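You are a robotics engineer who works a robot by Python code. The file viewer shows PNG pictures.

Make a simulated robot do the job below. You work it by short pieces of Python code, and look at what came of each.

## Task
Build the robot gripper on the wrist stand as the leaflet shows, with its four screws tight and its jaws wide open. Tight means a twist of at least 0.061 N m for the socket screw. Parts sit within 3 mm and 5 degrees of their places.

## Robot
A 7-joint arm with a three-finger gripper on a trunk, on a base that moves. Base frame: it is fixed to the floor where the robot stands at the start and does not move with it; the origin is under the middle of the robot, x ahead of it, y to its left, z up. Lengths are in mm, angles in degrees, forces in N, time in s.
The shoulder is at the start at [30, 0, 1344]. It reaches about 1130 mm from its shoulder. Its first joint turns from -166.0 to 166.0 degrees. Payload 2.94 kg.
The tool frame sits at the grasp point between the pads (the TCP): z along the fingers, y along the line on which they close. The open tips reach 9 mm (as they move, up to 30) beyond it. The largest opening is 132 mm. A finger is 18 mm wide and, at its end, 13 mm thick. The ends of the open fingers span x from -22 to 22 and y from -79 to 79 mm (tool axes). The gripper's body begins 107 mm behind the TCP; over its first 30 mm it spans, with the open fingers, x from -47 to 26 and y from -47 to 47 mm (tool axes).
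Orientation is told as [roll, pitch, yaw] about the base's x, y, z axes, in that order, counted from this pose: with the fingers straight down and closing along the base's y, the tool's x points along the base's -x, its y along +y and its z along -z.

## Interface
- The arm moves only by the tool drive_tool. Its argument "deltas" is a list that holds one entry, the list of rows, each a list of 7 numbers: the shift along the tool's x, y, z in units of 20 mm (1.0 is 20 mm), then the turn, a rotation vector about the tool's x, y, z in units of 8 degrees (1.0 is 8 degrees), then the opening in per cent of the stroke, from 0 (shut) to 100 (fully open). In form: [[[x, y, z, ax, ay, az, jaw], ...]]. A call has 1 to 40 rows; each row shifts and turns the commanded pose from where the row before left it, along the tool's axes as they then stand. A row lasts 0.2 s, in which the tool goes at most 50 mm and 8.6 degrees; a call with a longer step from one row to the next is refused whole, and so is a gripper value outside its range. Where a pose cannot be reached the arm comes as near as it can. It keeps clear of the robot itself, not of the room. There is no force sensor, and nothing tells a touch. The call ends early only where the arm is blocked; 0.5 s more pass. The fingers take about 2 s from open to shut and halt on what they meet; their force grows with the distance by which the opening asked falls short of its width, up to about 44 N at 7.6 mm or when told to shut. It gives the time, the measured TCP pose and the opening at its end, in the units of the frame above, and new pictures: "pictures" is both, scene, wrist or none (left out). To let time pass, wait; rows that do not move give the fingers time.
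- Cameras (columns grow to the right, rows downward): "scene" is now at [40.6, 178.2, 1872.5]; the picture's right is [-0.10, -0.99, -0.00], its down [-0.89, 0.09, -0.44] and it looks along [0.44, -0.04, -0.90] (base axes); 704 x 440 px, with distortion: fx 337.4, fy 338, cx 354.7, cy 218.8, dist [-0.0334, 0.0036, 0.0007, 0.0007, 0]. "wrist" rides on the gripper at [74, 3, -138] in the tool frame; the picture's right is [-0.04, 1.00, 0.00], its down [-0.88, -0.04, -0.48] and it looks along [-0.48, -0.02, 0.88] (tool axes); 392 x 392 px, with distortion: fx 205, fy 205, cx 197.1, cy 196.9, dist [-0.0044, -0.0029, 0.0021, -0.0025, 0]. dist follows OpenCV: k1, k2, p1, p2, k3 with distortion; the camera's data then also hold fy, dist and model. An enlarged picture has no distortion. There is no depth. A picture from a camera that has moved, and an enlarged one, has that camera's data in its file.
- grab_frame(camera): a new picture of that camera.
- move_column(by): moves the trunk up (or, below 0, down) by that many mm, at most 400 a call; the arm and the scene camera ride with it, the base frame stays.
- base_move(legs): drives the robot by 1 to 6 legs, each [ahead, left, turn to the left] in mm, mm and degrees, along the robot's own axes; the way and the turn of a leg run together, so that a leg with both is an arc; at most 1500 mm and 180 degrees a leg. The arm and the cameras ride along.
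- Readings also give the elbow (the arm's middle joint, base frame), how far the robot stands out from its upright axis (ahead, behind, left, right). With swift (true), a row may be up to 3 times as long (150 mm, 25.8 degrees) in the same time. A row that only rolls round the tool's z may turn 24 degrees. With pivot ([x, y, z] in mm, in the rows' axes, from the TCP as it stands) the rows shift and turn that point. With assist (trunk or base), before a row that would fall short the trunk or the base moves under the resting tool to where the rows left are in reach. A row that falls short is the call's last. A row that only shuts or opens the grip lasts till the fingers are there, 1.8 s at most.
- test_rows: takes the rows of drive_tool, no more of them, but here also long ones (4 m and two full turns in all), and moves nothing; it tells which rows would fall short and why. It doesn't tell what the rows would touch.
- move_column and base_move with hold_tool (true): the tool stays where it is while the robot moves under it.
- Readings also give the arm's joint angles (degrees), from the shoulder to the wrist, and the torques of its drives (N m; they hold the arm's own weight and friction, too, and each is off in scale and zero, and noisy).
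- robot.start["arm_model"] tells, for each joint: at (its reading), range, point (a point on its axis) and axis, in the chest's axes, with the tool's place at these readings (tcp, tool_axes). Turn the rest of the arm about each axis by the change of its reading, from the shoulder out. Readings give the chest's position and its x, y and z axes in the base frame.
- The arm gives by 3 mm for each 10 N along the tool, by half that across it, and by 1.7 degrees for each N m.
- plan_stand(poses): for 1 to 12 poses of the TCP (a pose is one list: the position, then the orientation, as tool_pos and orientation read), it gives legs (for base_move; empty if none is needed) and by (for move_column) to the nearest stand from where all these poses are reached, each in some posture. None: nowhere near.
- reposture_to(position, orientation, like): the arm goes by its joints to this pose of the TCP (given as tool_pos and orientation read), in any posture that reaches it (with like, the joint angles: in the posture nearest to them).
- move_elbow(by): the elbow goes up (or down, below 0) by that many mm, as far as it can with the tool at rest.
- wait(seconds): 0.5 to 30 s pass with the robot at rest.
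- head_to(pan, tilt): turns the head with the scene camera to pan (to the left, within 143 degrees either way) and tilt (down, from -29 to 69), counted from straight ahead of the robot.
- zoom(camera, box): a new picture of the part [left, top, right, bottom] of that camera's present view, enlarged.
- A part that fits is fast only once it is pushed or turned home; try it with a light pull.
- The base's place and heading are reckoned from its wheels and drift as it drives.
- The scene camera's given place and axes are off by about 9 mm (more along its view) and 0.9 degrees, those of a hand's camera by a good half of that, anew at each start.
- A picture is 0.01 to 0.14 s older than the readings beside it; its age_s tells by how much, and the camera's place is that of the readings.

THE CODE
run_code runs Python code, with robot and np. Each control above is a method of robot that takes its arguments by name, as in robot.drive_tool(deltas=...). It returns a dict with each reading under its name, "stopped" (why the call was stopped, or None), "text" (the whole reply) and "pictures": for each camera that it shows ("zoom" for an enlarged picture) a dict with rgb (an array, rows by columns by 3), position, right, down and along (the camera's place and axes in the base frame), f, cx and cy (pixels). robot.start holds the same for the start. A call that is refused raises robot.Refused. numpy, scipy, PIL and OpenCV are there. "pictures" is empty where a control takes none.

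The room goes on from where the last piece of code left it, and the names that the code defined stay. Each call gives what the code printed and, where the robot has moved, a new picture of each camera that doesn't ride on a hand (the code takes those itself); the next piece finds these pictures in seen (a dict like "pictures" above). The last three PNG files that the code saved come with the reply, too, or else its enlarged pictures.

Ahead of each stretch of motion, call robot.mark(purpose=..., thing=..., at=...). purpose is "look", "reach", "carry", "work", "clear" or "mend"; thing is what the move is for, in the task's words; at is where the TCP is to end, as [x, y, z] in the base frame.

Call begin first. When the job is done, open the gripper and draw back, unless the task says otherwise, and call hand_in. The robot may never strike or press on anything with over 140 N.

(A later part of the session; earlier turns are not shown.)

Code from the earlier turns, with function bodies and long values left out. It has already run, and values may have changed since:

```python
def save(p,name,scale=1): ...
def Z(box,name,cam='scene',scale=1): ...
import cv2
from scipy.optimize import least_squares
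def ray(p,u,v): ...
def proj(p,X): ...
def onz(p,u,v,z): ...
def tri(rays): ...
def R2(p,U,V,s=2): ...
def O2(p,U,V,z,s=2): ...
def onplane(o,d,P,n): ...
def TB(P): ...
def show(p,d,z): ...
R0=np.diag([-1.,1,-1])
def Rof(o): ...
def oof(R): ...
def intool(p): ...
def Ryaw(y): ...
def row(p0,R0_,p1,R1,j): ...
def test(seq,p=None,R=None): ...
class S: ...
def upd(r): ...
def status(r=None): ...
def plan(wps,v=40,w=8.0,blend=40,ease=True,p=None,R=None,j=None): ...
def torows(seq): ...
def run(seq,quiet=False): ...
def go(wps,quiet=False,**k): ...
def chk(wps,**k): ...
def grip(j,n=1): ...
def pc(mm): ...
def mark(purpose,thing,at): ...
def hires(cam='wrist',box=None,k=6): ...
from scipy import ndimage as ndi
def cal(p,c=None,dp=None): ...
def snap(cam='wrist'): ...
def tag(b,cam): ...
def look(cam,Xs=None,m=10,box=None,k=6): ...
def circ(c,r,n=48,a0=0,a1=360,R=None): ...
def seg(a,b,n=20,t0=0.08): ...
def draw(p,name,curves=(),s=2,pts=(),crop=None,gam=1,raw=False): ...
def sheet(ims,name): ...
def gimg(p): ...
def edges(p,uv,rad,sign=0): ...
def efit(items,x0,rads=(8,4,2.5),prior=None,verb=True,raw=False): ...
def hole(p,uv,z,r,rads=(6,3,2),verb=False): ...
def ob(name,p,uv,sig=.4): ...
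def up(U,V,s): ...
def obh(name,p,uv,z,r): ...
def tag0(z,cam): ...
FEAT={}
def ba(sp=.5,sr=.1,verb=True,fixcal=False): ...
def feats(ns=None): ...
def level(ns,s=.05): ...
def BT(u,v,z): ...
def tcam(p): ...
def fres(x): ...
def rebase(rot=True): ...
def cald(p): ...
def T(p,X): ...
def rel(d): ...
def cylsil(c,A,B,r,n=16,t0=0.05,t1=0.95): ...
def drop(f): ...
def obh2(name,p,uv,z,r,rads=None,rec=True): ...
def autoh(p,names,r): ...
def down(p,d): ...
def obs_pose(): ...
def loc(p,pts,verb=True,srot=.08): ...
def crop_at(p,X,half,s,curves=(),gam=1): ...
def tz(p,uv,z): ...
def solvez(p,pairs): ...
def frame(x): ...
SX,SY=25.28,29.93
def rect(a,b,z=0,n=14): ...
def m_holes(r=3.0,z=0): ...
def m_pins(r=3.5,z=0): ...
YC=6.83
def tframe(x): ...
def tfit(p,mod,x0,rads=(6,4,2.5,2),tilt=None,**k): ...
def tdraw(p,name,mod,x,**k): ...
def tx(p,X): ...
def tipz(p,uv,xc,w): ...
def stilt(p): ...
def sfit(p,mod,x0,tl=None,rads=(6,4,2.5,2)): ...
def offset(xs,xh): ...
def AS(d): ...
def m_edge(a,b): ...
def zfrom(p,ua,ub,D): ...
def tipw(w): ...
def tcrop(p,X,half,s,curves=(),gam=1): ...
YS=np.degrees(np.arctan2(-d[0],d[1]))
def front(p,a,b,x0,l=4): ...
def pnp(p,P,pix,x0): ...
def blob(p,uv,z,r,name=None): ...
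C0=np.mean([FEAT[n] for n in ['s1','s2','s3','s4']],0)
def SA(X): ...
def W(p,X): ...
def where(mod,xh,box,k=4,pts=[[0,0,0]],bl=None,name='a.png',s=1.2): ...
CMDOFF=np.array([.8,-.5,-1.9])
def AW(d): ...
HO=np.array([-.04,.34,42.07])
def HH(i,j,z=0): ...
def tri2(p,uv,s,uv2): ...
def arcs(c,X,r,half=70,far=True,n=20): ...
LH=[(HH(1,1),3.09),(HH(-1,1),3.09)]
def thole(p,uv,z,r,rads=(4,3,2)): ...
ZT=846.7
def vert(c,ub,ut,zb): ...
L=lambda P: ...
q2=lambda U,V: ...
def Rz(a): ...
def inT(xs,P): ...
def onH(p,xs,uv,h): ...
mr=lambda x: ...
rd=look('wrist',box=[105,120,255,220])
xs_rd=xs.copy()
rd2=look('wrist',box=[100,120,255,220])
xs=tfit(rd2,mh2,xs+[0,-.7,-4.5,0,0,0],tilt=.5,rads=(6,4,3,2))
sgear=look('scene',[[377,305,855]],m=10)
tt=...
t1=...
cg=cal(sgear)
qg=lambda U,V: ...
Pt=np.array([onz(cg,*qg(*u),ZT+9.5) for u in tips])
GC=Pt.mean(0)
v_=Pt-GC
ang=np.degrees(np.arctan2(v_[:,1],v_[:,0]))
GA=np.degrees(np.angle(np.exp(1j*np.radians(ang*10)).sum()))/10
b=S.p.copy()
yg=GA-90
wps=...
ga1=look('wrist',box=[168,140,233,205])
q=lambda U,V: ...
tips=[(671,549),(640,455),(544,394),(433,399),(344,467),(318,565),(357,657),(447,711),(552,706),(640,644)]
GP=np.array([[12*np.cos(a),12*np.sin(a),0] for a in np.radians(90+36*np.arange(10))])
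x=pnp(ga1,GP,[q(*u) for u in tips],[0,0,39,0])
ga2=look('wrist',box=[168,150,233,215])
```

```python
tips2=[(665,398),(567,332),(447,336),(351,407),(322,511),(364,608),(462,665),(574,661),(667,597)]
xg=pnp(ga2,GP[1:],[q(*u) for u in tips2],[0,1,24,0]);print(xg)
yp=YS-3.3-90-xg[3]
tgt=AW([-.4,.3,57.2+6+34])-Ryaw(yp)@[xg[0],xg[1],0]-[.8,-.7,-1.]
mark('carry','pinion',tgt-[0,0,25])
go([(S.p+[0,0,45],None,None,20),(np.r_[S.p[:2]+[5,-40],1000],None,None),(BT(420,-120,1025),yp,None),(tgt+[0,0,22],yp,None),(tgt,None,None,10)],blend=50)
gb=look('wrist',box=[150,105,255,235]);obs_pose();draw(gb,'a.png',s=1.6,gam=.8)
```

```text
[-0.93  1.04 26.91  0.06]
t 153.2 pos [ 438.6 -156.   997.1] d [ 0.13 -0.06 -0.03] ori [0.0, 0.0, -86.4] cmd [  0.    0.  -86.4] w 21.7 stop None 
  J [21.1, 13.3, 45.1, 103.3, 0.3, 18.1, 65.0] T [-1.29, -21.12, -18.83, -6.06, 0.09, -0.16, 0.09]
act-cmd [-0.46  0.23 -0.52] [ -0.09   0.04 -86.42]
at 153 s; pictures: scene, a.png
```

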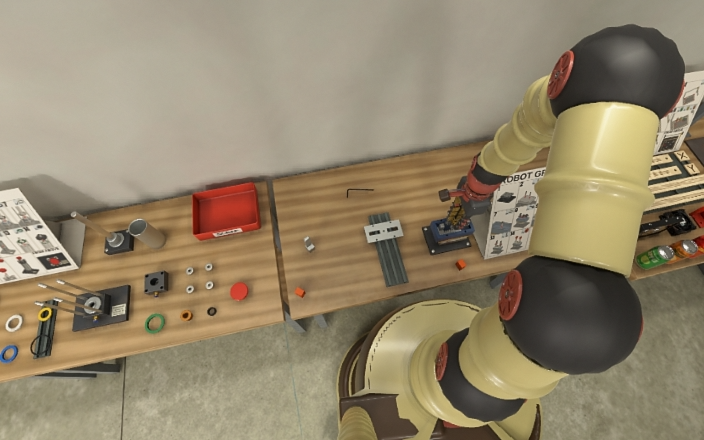

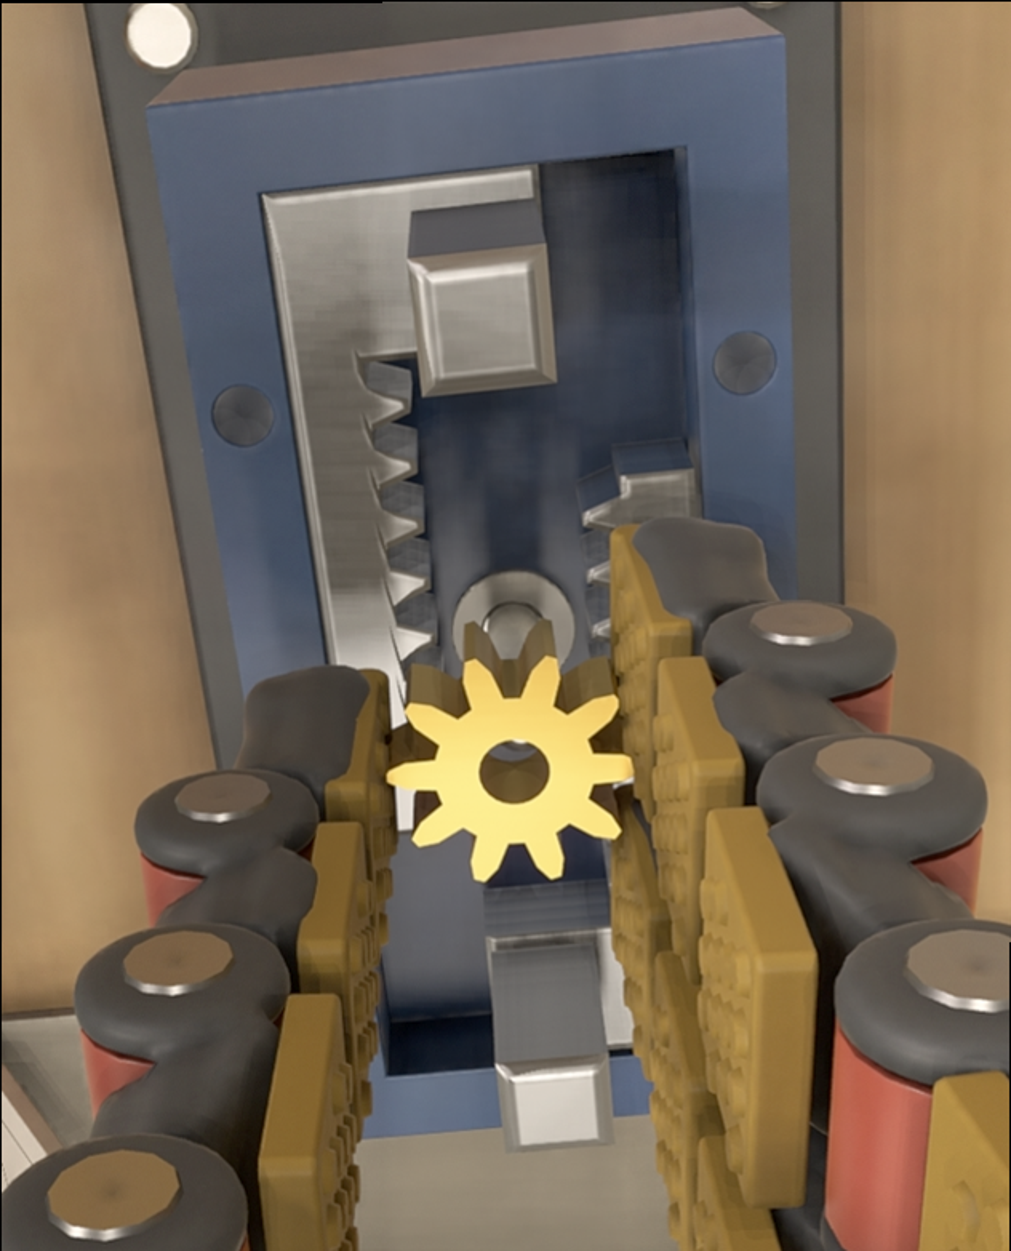

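```python
q=lambda U,V:up(U,V,1.6)
mh3=[circ([SX,SY,0],3.09,28),circ([-SX,SY,0],3.09,28),seg([-30,59.87,0],[30,59.87,0],20),seg([-30.02,59,0],[-30.02,5,0],20),seg([30.02,59,0],[30.02,15,0],20),seg([-8,-59.87,0],[12,-59.87,0],10)]
xs=tfit(gb,mh3,tx(gb,np.r_[AW(HO),YS]),tilt=.3,rads=(10,6,3,2))
s14=look('scene',[C0+[0,0,60]],m=10);draw(s14,'b.png',crop=(270,130,450,310),s=5,gam=.7)
print('axle base',onH(gb,xs,q(515,631),-10.4),'pinion',inT(xs,xg[:3]))
print([onH(gb,xs,q(*u),-.8) for u in[(404,406),(411,467),(417,525),(424,583),(431,639),(584,519),(588,576),(594,630)]])
```

```text
fit [-2.13  2.48 55.92 93.66 -0.27  0.1 ] n 120 med px 0.23
axle base [ -0.03   0.03 -10.4 ] pinion [-1.41  1.15 29.01]
[array([-9.06, 28.98, -0.8 ]), array([-9.07, 22.67, -0.8 ]), array([-9.15, 16.49, -0.8 ]), array([-9.13, 10.11, -0.8 ]), array([-9.09,  3.78, -0.8 ]), array([ 8.2 , 15.27, -0.8 ]), array([ 8.17,  9.03, -0.8 ]), array([ 8.37,  2.93, -0.8 ])]
at 153 s; pictures: b.png
```

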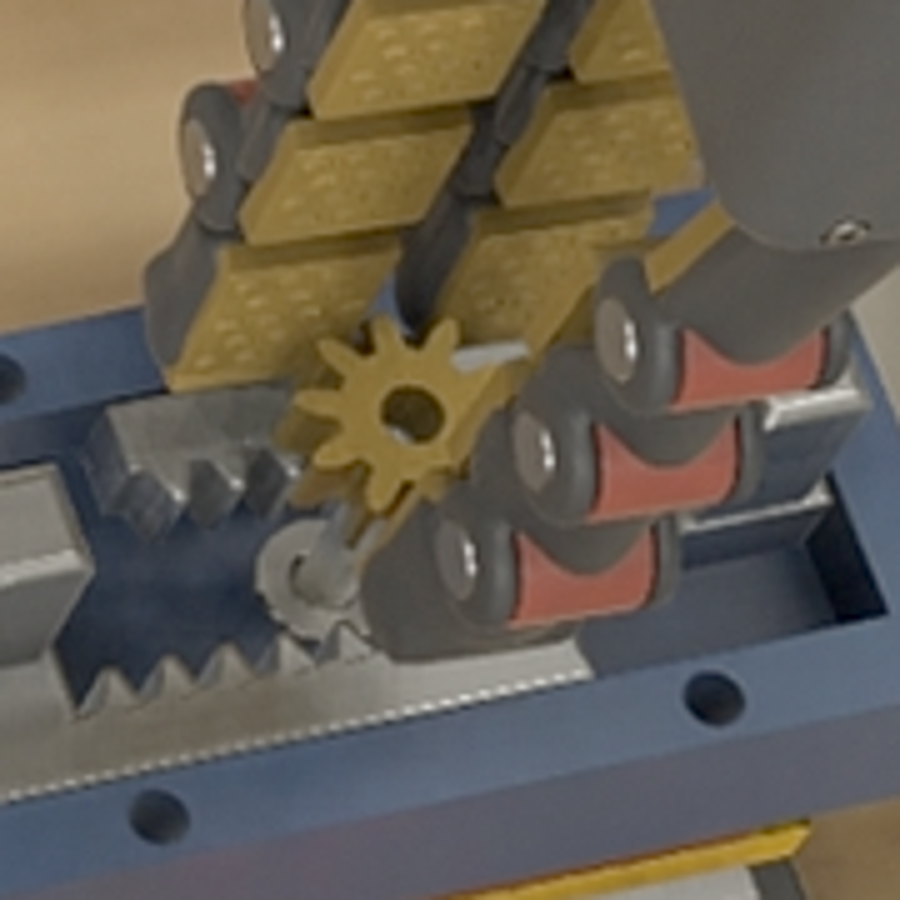

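```python
loc(gb,LH);loc(s14,[(HH(1,1),3.05),(HH(-1,1),3.05),(HH(-1,-1),3.05)])
ub,_=thole(gb,q(514,771),26,3.3);us,_=hole(s14,up(413,414,5)+[270,130],C0[2]+72,3.3,(3,2))
X,e=tri2(gb,ub,s14,us);print(X-HO,e,T(gb,AW(X)))
```

```text
loc dp [ 0.3   0.17  0.09  0.01 -0.04 -0.15] res 0.16424911334246417 true-cmd [-0.15  0.4  -0.43] true [ 438.32 -155.54  996.7 ]
loc dp [ 0.31  0.09  0.17  0.03 -0.05 -0.08] res 0.21588708276391344 true-cmd [-393.06  338.23  878.05] true [  45.41  182.29 1875.17]
[-1.18  3.58 33.97] 0.02 [ 1.46  0.9  21.73]
at 153 s; pictures: none, as the robot has not moved
```

```python
b=S.p.copy();yp+=1.1
go([(b+AS([1.2,-3.55,-5]),yp,None,4),(b+AS([1.2,-3.55,-9]),None,None,3)],blend=0)
gc=look('wrist',box=[150,105,255,235]);xs=tfit(gc,mh3,xs+[3.5,-1.2,-9,-1.1,0,0],tilt=.3,rads=(10,6,3,2))
PG=np.array([1.46,.9,21.73]);print(inT(xs,[PG,PG+[0,0,9]]))
s15=look('scene',[C0+[0,0,60]],m=10);sheet([draw(s15,None,crop=(290,160,410,280),s=6,gam=.7),tcrop(gc,PG,100,3.6,gam=.7)],'a.png')
```

```text
t 154.4 pos [ 442.1 -159.3  988.3] d [2.01 0.02 0.17] ori [0.0, 0.1, -85.1] cmd [  0.    0.  -85.3] w 21.7 stop None 
  J [21.4, 14.6, 45.4, 102.3, 0.5, 17.5, 63.2] T [-0.43, -22.63, -18.76, -5.65, 0.06, -0.18, 0.02]
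fit [ 1.37  0.28 47.01 92.47 -0.34 -0.  ] n 121 med px 0.21
[[ 0.62 -0.08 25.28]
 [ 0.62 -0.03 16.28]]
crop (221, 382, 421, 582)
at 154 s; pictures: scene, a.png
```

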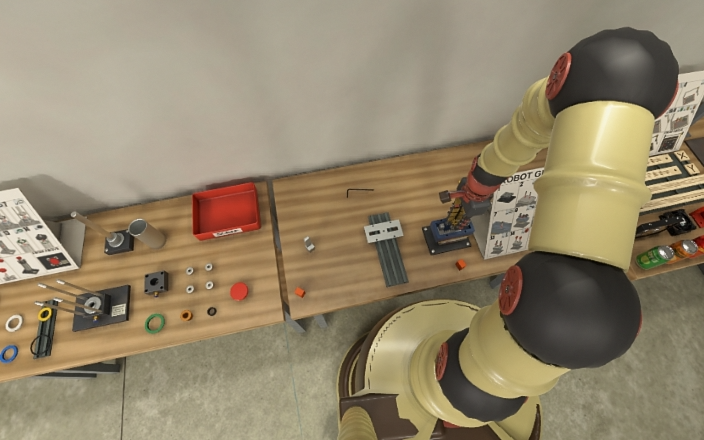

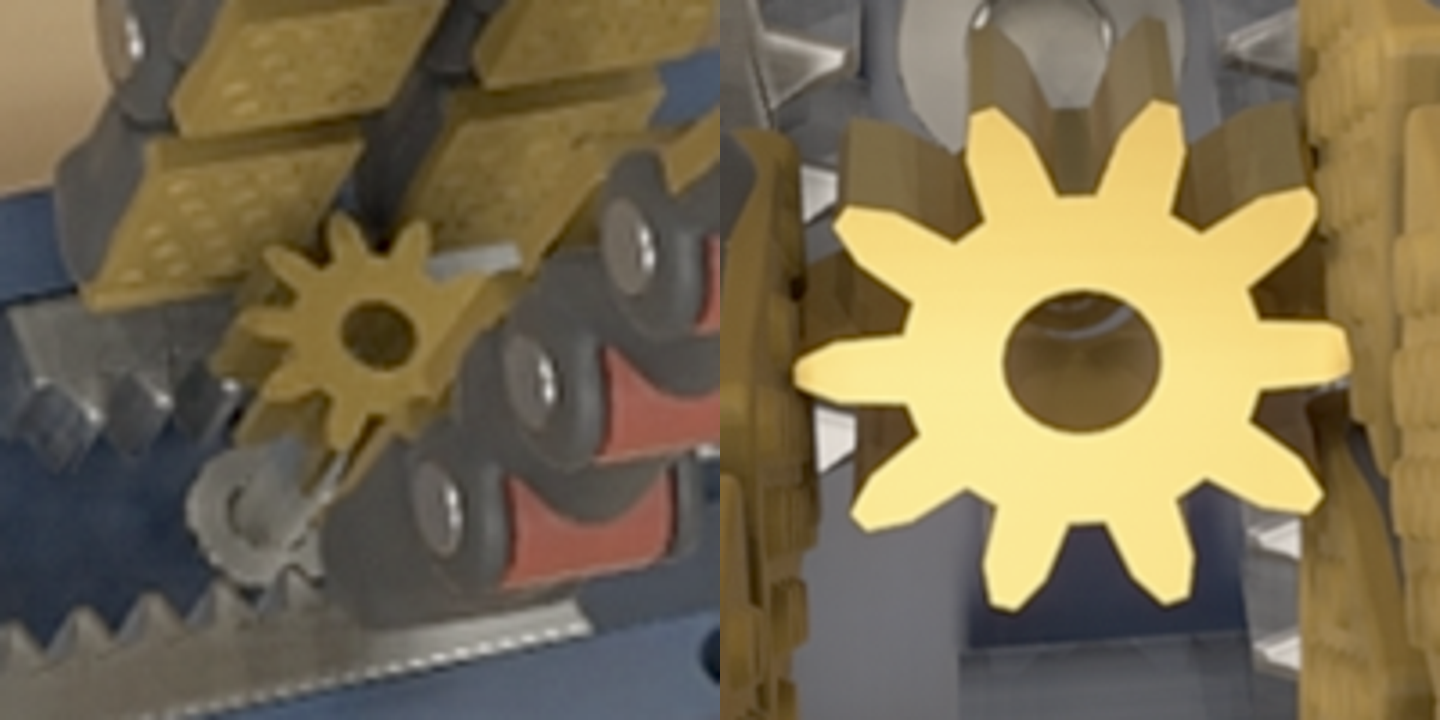

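```python
b=S.p.copy()
go([(b+AS([-.6,0,-1.5]),None,None,2),(b+AS([-.6,0,-6]),None,None,2.5),(b+AS([-.6,0,-14.5]),None,None,4)],blend=0)
gd=look('wrist',box=[150,105,255,235]);xs=tfit(gd,mh3[:5],xs+[0,.6,-14.5,0,0,0],tilt=.3,rads=(10,6,3,2));print(inT(xs,[PG,PG+[0,0,9]]))
s15=look('scene',[C0+[0,0,45]],m=10);sheet([draw(s15,None,crop=(290,160,410,280),s=6,gam=.7),tcrop(gd,PG,100,3.6,gam=.7)],'a.png')
```

```text
t 156.1 pos [ 440.4 -160.8  973. ] d [ 0.91 -1.41 -0.63] ori [0.0, 0.1, -85.1] cmd [  0.    0.  -85.3] w 21.7 stop None 
  J [21.6, 16.2, 46.2, 101.3, 0.6, 16.1, 63.1] T [-0.44, -22.78, -18.71, -5.51, -0.04, -0.17, 0.03]
fit [ 2.18  1.03 32.39 92.49 -0.03  0.7 ] n 118 med px 0.20
[[-0.29 -0.72 10.66]
 [-0.18 -0.72  1.66]]
crop (221, 382, 421, 582)
at 156 s; pictures: scene, a.png
```

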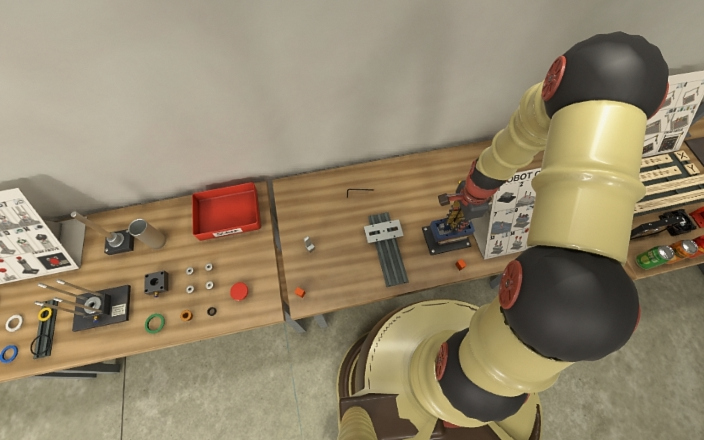

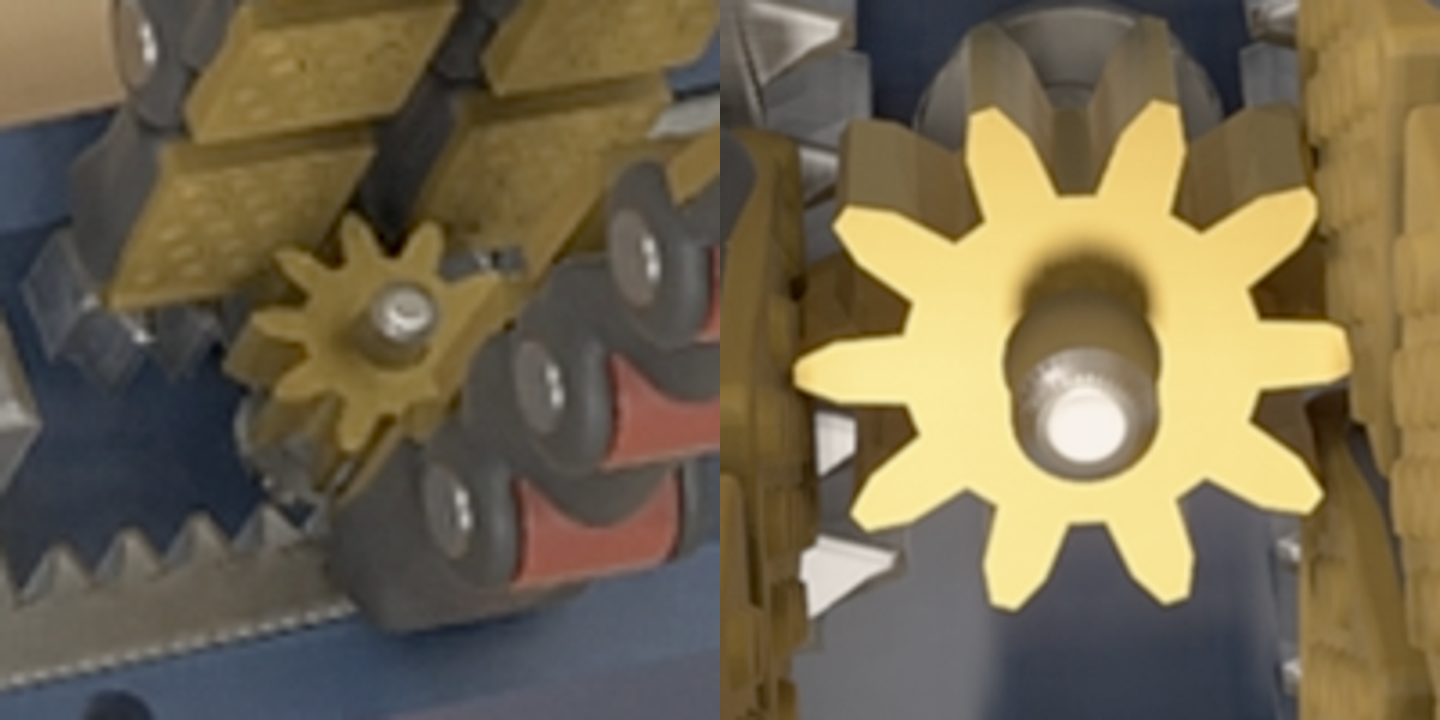

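```python
b=S.p.copy()
go([(b+AS([.35,.7,-1]),None,None,1.5),(b+AS([.35,.7,-2.8]),None,None,1.5)],blend=0)
mark('clear','pinion',S.p);grip(pc(32))
ge=look('wrist',box=[150,105,255,235]);xs=tfit(ge,mh3[:5],xs+[-.6,-.3,-2.5,0,0,0],tilt=.3,rads=(10,6,3,2))
s15=look('scene',[C0+[0,0,45]],m=10);sheet([draw(s15,None,crop=(290,160,410,280),s=6,gam=.7),tcrop(ge,PG+[0,0,10],120,3,gam=.7)],'a.png')
```

```text
t 157.2 pos [ 441.4 -159.1  972.6] d [ 1.64 -0.45  1.77] ori [0.0, 0.1, -85.1] cmd [  0.    0.  -85.3] w 21.7 stop None 
  J [21.3, 16.5, 46.1, 101.1, 0.0, 16.2, 63.9] T [0.0, -19.67, -16.96, -5.43, 0.02, -0.47, 0.02]
t 162.4 pos [ 441.3 -159.   972.9] d [ 1.54 -0.35  2.07] ori [0.2, -0.2, -85.1] cmd [  0.    0.  -85.3] w 31.6 stop None 
  J [21.3, 16.3, 46.2, 101.2, 0.3, 15.8, 63.4] T [-0.75, -19.77, -16.9, -5.43, 0.03, -0.58, 0.04]
fit [ 1.08  0.39 31.94 92.23 -0.01  0.86] n 115 med px 0.19
crop (198, 334, 438, 574)
at 162 s; pictures: scene, a.png
```

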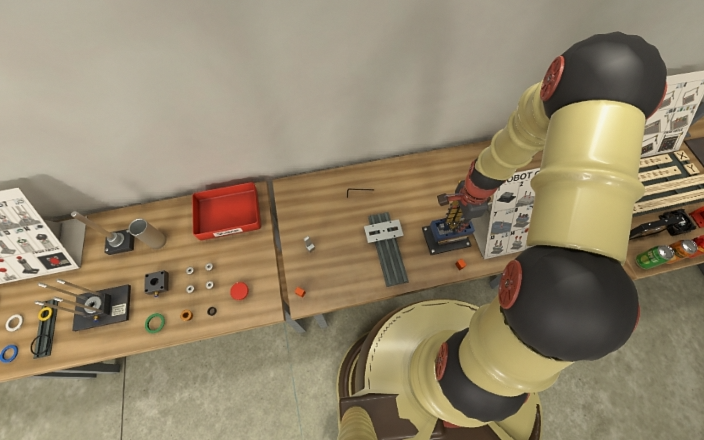

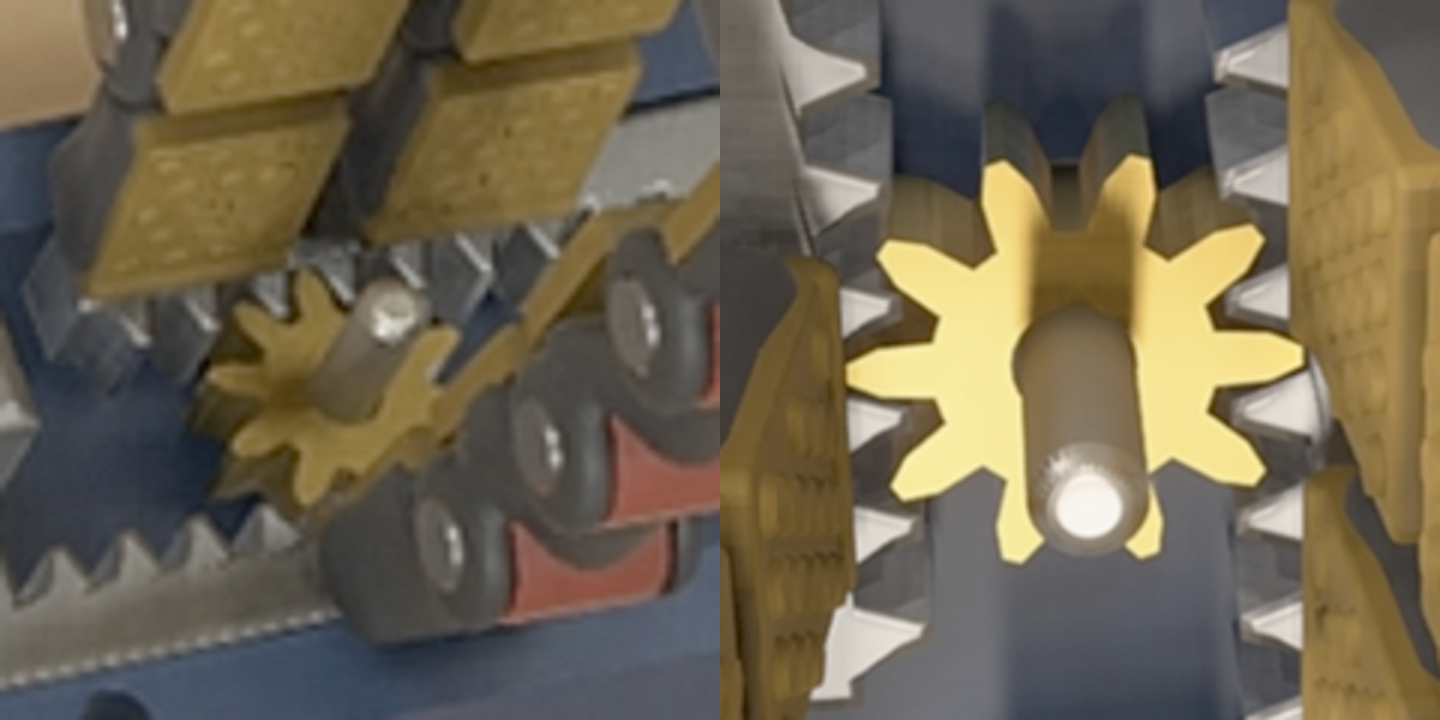

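```python
qq=lambda U,V:up(U-720,V,3)+[198,334]
tips3=[(1303,352),(1259,230),(1137,156),(997,161),(883,247),(846,376),(896,495),(1013,563),(1150,556),(1261,479)]
x=pnp(ge,GP*11.65/12,[qq(*u) for u in tips3],[1,0,32,0]);print(x,inT(xs,x[:3]))
loc(ge,LH);loc(s15,[(HH(1,1),3.05),(HH(-1,1),3.05),(HH(-1,-1),3.05)])
qs=lambda U,V:up(U,V,6)+[290,160]
for a,b in [((1259,230),(237,305)),((1137,156),(209,374)),((997,161),(232,441))]:
    X,e=tri2(ge,qq(*a),s15,qs(*b));print(X-HO,e)
```

```text
[ 1.91  0.4  30.53  0.35] [0.02 0.83 1.41]
loc dp [-0.15 -0.14  0.15  0.   -0.02 -0.06] res 0.06399638659047469 true-cmd [ 0.7  -0.08  1.45] true [ 440.45 -158.73  972.28]
loc dp [ 0.21 -0.01  0.15  0.01 -0.03 -0.05] res 0.1228046576945303 true-cmd [-395.95  341.45  904.32] true [  43.81  182.79 1875.15]
[ 9.86  6.48 -0.77] 0.07
[ 3.96 11.2  -0.21] 0.02
[-2.97 11.97  1.12] 0.06
at 162 s; pictures: none, as the robot has not moved
```

```python
def contour(p,seed):
    rgb=p['rgb'].astype(float);m=((rgb[...,0]>170)&(rgb[...,0]-rgb[...,2]>70)).astype(np.uint8)
    m=cv2.morphologyEx(m,cv2.MORPH_OPEN,np.ones((2,2),np.uint8));n,l=cv2.connectedComponents(m);k=l[int(seed[1]),int(seed[0])]
    return max(cv2.findContours((l==k).astype(np.uint8),cv2.RETR_EXTERNAL,cv2.CHAIN_APPROX_NONE)[0],key=len)[:,0].astype(float)
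def gearmodel(p,z,c0):
    seed=proj(tcam(p),np.r_[c0+[0,5.5],z])[0];C=contour(p,seed);C=ndi.gaussian_filter1d(C,1.2,axis=0,mode='wrap');E,n,b=edges(p,C,2.5);return np.array([tz(p,u,z) for u in E[b>0]])
Pm=gearmodel(ga1,36.3,tz(ga1,up(494,556,2.4),36.3)[:2]);c0=Pm.mean(0);Pm-=c0;r_=np.linalg.norm(Pm[:,:2],axis=1);print(r_.max(),np.percentile(r_,[5,97]))
Pm=ndi.gaussian_filter1d(Pm,1,axis=0,mode='wrap')[::2]@R0
for p,x0 in [(ga1,[c0[0],c0[1],36.3,0]),(gc,[1.46,.9,21.7,0]),(gd,[1.46,.9,21.7,0]),(ge,[1.9,.4,30.5,.2])]:
    xx=tfit(p,[Pm],x0,rads=(3,2,1.5))
print('housing top at',xs[2])
```

```text
11.77935345260613 [ 7.24 11.66]
fit [ 1.42  0.34 36.17  0.  ] n 321 med px 0.04
fit [ 2.26  0.98 20.31 -0.05] n 318 med px 0.10
fit [ 2.25  0.98 20.34 -0.05] n 317 med px 0.09
fit [ 1.97  0.48 30.65  0.01] n 309 med px 0.08
housing top at 31.94299023945226
at 162 s; pictures: none, as the robot has not moved
```

```python
b=S.p.copy();CV=np.array([477.3,48.6,864.6,7.]);mark('reach','cover',CV[:3]+[0,0,10])
go([(b+[0,0,40],None,None,20),(b+[15,90,45],-45,pc(130)),(CV[:3]+[0,0,80],YC,None),(CV[:3]+[0,0,32],None,None,20)],blend=30)
c1_=look('wrist',box=[100,115,310,230],k=4);obs_pose()
m_cov=m_holes(3.05)+[circ([0,0,0],3.3)]+rect(29.95,59.85)
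xc=tfit(c1_,m_cov,tx(c1_,CV),rads=(10,6,4,2.5,2),tilt=5)
def slots(a,b0,b1): return [C+[0,j*(b0+b1)/2,0] for j in(1,-1) for C in rect(a,(b1-b0)/2,n=8)]
xx=efit([(tcam(c1_),lambda y:[tframe(xc)(C) for C in m_holes(y[0])+[circ([0,0,0],y[1])]+rect(y[2],y[3])+slots(*y[4:7])])],[3,3.3,30,59.85,6.8,11.6,48.8],(4,3,2),raw=True)
m_cov=m_holes(xx[0])+[circ([0,0,0],xx[1])]+rect(xx[2],xx[3]);m_slot=slots(*xx[4:7]);CVD=xx
tdraw(c1_,'a.png',m_cov+m_slot,xc,s=1.4)
```

```text
t 167.1 pos [478.   47.9 896.4] d [ 0.7 -0.7 -0.2] ori [-0.2, 0.0, 6.8] cmd [0.   0.   6.83] w 129.5 stop None 
  J [-6.2, 26.4, 48.7, 93.9, -1.1, 10.7, 0.5] T [-0.51, -24.43, -18.27, -4.49, 0.05, 0.02, 0.04]
act-cmd [ 0.98  0.58 -0.98] [-0.35  0.04  6.7 ]
fit [ 1.42 -0.37 31.8   0.25  0.35 -0.08] n 216 med px 0.24
fit [ 2.99  3.37 29.95 59.83  6.96 11.99 48.98] n 278 med px 0.12
at 167 s; pictures: scene, a.png
```

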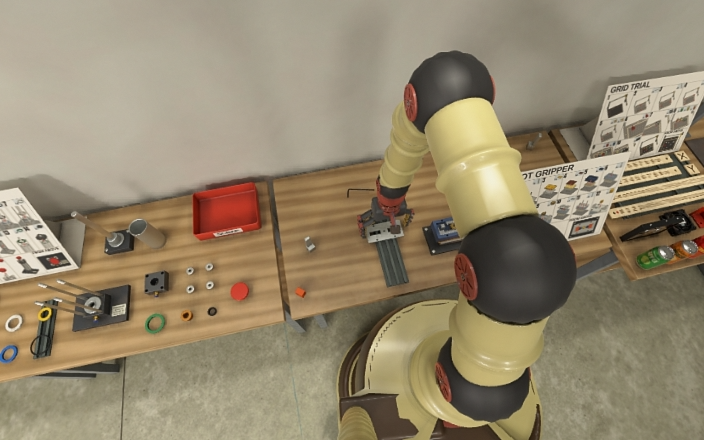

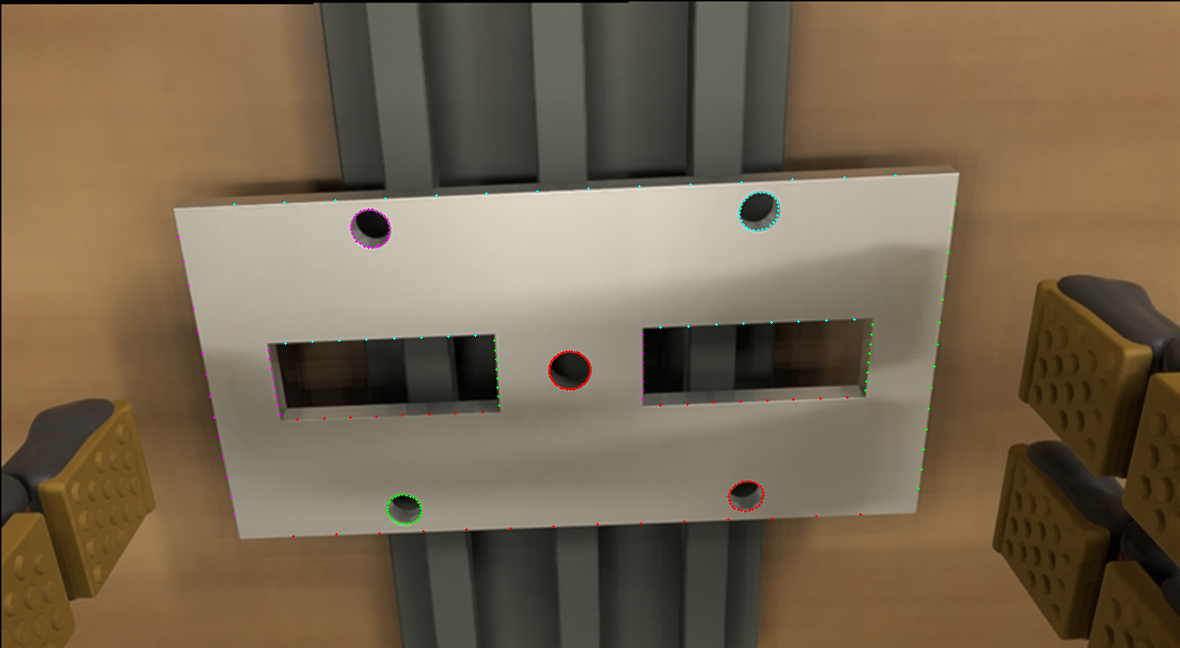

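```python
go([(down(c1_,[xc[0],xc[1],8]),YC+.2,None),(down(c1_,[xc[0],xc[1],xc[2]-10]),None,None,8)],v=12,blend=3,quiet=True)
grip(pc(115.5))
tgt=AW([-.4,.3,64.6+5+15])-[0,-1,-1.9]
mark('carry','cover',tgt-[0,0,27])
go([(S.p+[0,0,40],None,None,20),(np.r_[S.p[:2]*.8+.2*tgt[:2],1005],None,None),(tgt+[0,0,20],None,None),(tgt,None,None,10)],blend=50)
c2_=look('wrist',box=[100,105,310,235],k=4);obs_pose()
xc=tfit(c2_,m_cov+m_slot,[0,0,10,0],rads=(8,4,2.5,2),tilt=5);tdraw(c2_,'a.png',m_cov+m_slot,xc,s=1.5,gam=.8)
```

```text
t 169.9 pos [476.6  47.  874.1] d [ 0.67 -0.93 -0.7 ] ori [-0.3, 0.1, 7.2] cmd [0.   0.   7.03] w 120.1 stop None 
  J [-6.0, 29.2, 49.4, 92.1, -1.0, 9.1, -0.3] T [-0.91, -24.12, -17.23, -3.77, 0.01, 0.01, 0.03]
t 173.6 pos [ 442.6 -157.9  985.2] d [ 2.24 -1.4  -0.23] ori [-0.3, 0.1, 7.2] cmd [0.   0.   7.03] w 120.1 stop None 
  J [20.9, 15.0, 45.4, 102.3, -0.7, 17.1, -27.5] T [-0.89, -22.27, -18.97, -5.89, -0.07, 0.07, 0.05]
act-cmd [ 0.83 -0.53 -0.43] [-0.31  0.13  7.25]
fit [-0.56 -0.17  9.85 -0.1   0.02  0.03] n 282 med px 0.15
at 174 s; pictures: scene, a.png
```

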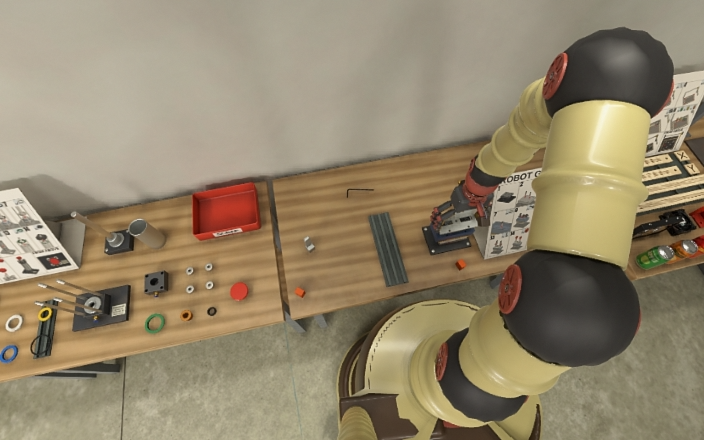

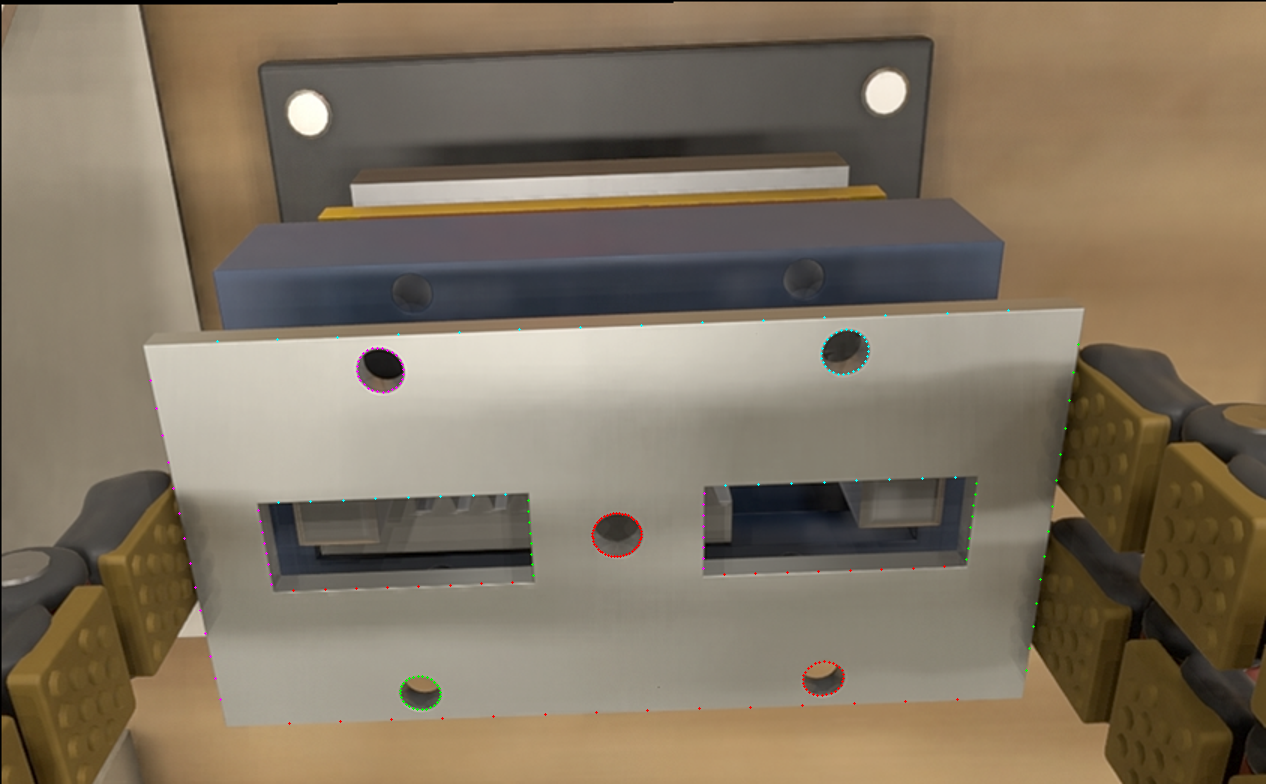

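```python
q=lambda U,V:up(U,V,1.5)
mh4=[circ([-SX,SY,0],3.09,28),circ([-SX,-SY,0],3.09,28),seg([-30.02,58,0],[-30.02,-58,0],30),seg([-30,59.87,0],[-20,59.87,0],10,.15),seg([-30,-59.87,0],[-20,-59.87,0],10,.15)]
x0=pnp(c2_,[[-SX,SY,0],[-SX,-SY,0],[-30,59.87,0],[-30,-59.87,0]],[q(804,279),q(412,293),q(1004,242),q(215,272)],[0,0,43,0])
xs=sfit(c2_,mh4,x0,rads=(3,2));d=offset(xs,xc);print(inT(xs,tframe(xc)([[0,42,-5],[0,-42,-5]])))
print('posts',[onH(c2_,xs,q(*u),21.6) for u in[(299,545),(379,543),(861,527),(938,525)]])
loc(c2_,[(FEAT['b2'],4.1),(FEAT['b3'],4.1)]);print('housing in stand',SA(W(c2_,tframe(xs)([[0,0,0],[0,50,0]]))))
```

```text
fit [-0.57 -0.04 43.59 -0.14] n 101 med px 0.16
in target axes [ -0.07  -0.05 -33.75] dyaw -0.0420241356930665
[[  0.02  42.02  28.54]
 [  0.09 -41.97  28.95]]
posts [array([  6.19, -47.62,  21.6 ]), array([  6.32, -35.57,  21.6 ]), array([ 6.41, 36.62, 21.6 ]), array([ 6.52, 48.07, 21.6 ])]
loc dp [-1.26  0.05 -1.08  0.01  0.01 -0.08] res 0.07736207133763173 true-cmd [-0.43 -0.48 -1.5 ] true [ 439.94 -156.98  983.92]
housing in stand [[-0.3   0.61 41.4 ]
 [-0.36 50.61 41.41]]
at 174 s; pictures: none, as the robot has not moved
```

```python
b=S.p.copy()
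go([(b+AS([.1,0,-4]),None,None,5),(b+AS([.1,0,-13]),None,None,3)],blend=0)
c3_=look('wrist',box=[100,105,310,235],k=4)
xc=tfit(c3_,m_cov,xc,rads=(4,2.5,2),tilt=5);xs=sfit(c3_,mh4[2:],xs-[0,0,13,0,0,0],rads=(4,3,2));offset(xs,xc)
cz=look('wrist',box=[170,165,235,230]);sheet([draw(c3_,None,s=1.,gam=.8),tcrop(cz,xc[:3],45,6,gam=.6)],'a.png')
```

```text
t 175.0 pos [ 440.6 -156.9  972. ] d [ 0.14 -0.41 -0.43] ori [-0.3, 0.1, 7.2] cmd [0.   0.   7.03] w 120.1 stop None 
  J [20.9, 16.5, 46.1, 101.4, -0.7, 15.9, -27.5] T [-0.4, -23.28, -18.8, -5.53, 0.05, -0.08, 0.03]
fit [-0.56 -0.17  9.82 -0.09  0.02  0.02] n 218 med px 0.13
fit [-1.48 -0.5  31.13 -0.07] n 41 med px 0.21
in target axes [  0.86  -0.41 -21.31] dyaw 0.019867327483572686
crop (151, 125, 241, 215)
at 175 s; pictures: scene, a.png
```

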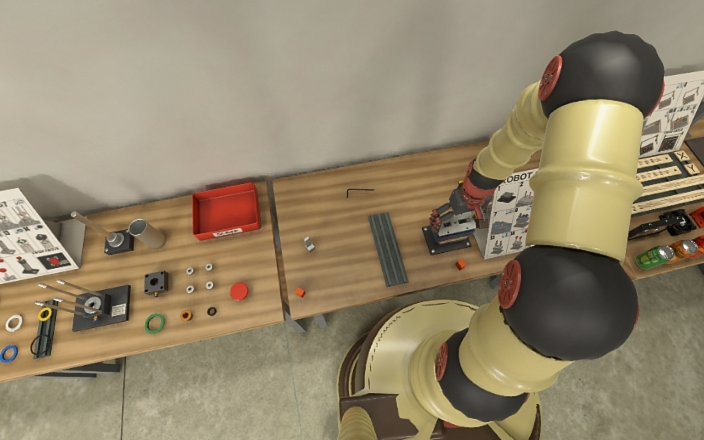

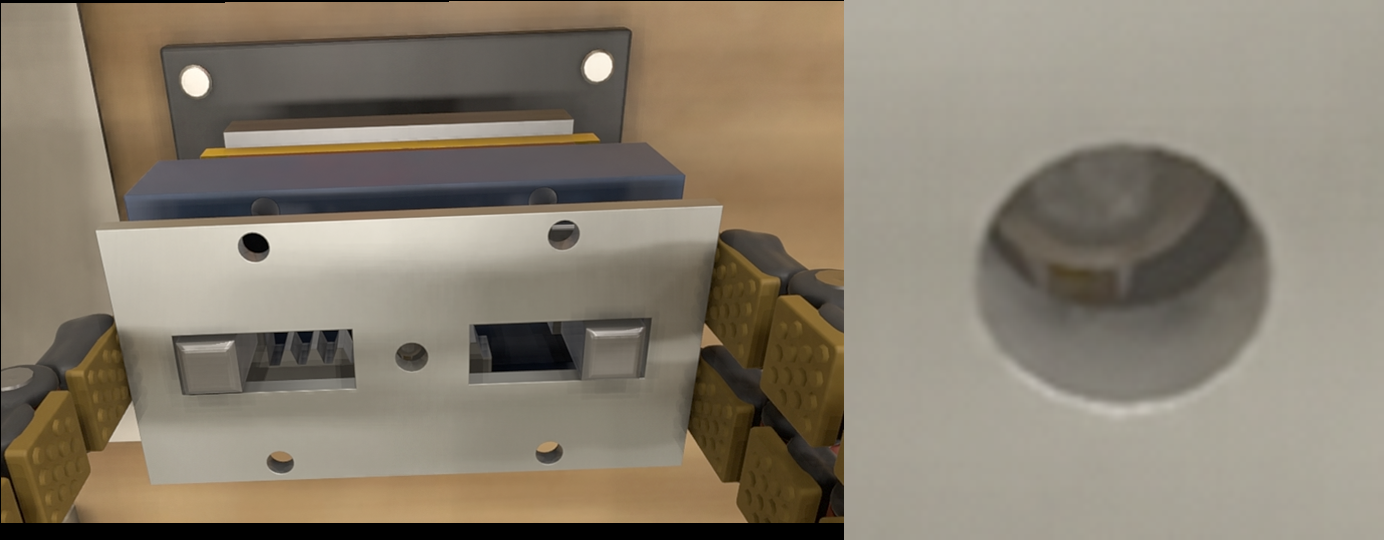

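```python
b=S.p.copy()
go([(b+AS([.65,-.45,-1.2]),None,None,1.5),(b+AS([.65,-.45,-5]),None,None,2),(b+AS([.65,-.45,-12.5]),None,None,4)],blend=0)
c4_=look('wrist',box=[100,105,310,235],k=4)
xc=tfit(c4_,m_holes(3)+rect(29.95,59.83),xc,rads=(4,2.5,2),tilt=5);draw(c4_,'a.png',s=1.5,gam=.8)
```

```text
t 176.7 pos [ 441.4 -156.3  960.5] d [0.24 0.56 0.57] ori [-0.3, 0.1, 7.2] cmd [0.   0.   7.03] w 120.1 stop None 
  J [20.9, 18.0, 46.6, 100.4, -0.8, 14.8, -27.4] T [-0.32, -22.55, -18.49, -5.55, -0.06, -0.11, 0.0]
fit [-0.57 -0.17  9.8  -0.11 -0.02 -0.04] n 170 med px 0.13
at 177 s; pictures: scene, a.png
```

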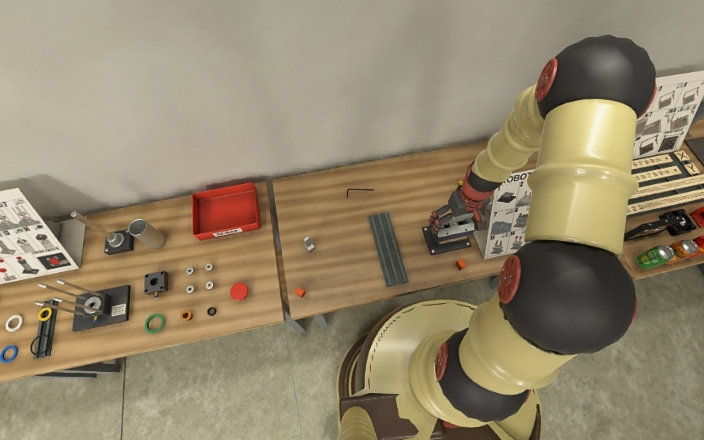

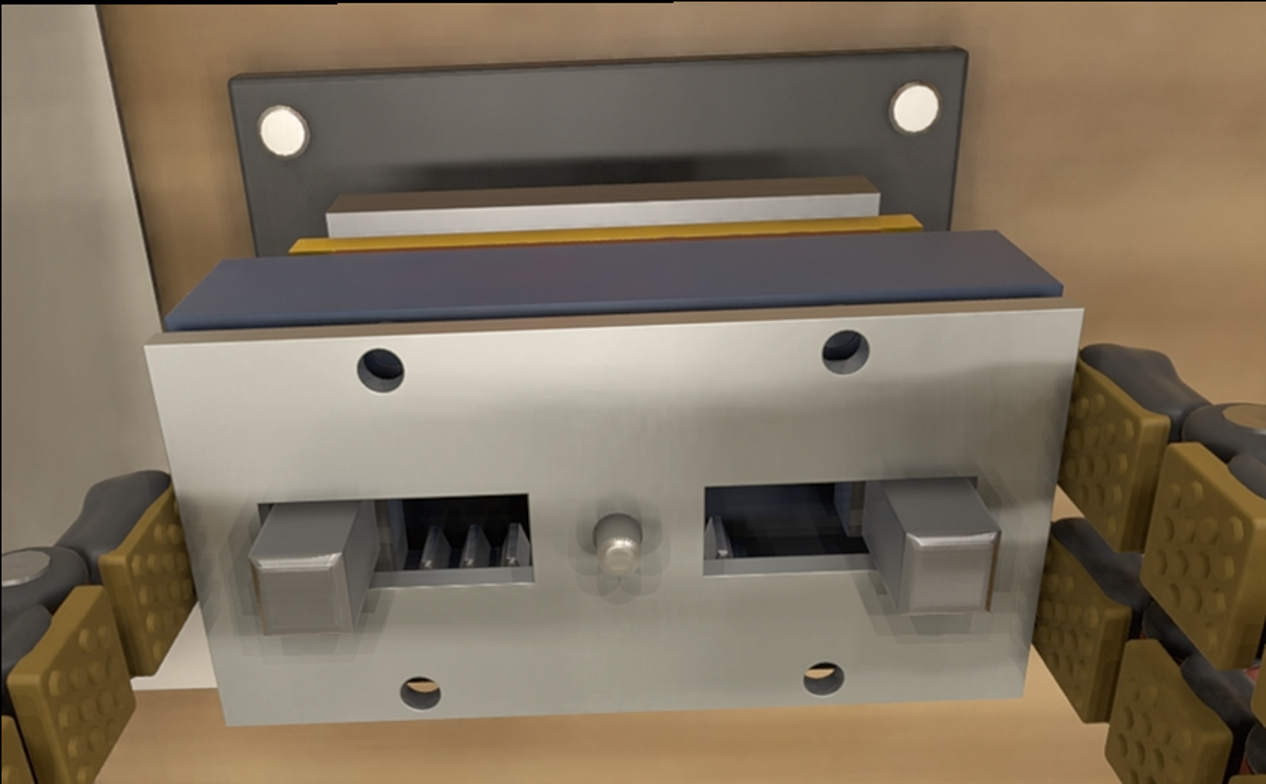

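```python
P=[[-30.02,59.87,0],[-30.02,-59.87,0],[-30.02,59.87,-30],[-30.02,-59.87,-30]]
c=tcam(c4_);tl=stilt(c4_)
xs=np.r_[least_squares(lambda x:(proj(c,tframe(np.r_[x,tl])(P))-[q(1063,288),q(166,320),q(997,230),q(224,261)]).ravel(),[0,0,19,0]).x,tl];d=offset(xs,xc)
b=S.p.copy()
go([(b+AS([d[0],d[1],-1]),None,None,1.5),(b+AS([d[0],d[1],d[2]+5-1.2]),None,None,1.5)],blend=0)
c5_=look('wrist',box=[100,105,310,235],k=4)
xc=tfit(c5_,m_holes(3)+rect(29.95,59.83),xc,rads=(4,2.5,2),tilt=5);draw(c5_,'a.png',s=1.5,gam=.8)
loc(c5_,[(FEAT['b2'],4.1),(FEAT['b3'],4.1)]);print('cover in stand',SA(W(c5_,tframe(xc)([[0,0,0],[0,50,0],[30,0,0]]))))
```

```text
in target axes [-0.1   0.37 -9.15] dyaw -0.06660447649341046
t 178.4 pos [ 442.8 -157.7  957.2] d [ 1.78 -1.2   2.62] ori [-0.7, 0.0, 7.2] cmd [0.   0.   7.03] w 120.1 stop None 
  J [20.7, 18.2, 46.9, 100.2, -2.2, 14.2, -25.8] T [-0.07, -20.32, -16.4, -4.45, -0.07, -0.23, 0.04]
fit [-0.58 -0.16  9.76 -0.11 -0.03 -0.08] n 170 med px 0.12
loc dp [-0.16 -0.04  0.25  0.    0.   -0.03] res 0.025411609870275242 true-cmd [-0.03  0.03  1.72] true [ 440.99 -156.47  956.3 ]
cover in stand [[ 0.93  0.97 47.61]
 [ 0.89 50.96 46.95]
 [30.93  0.99 47.67]]
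at 178 s; pictures: scene, a.png
```

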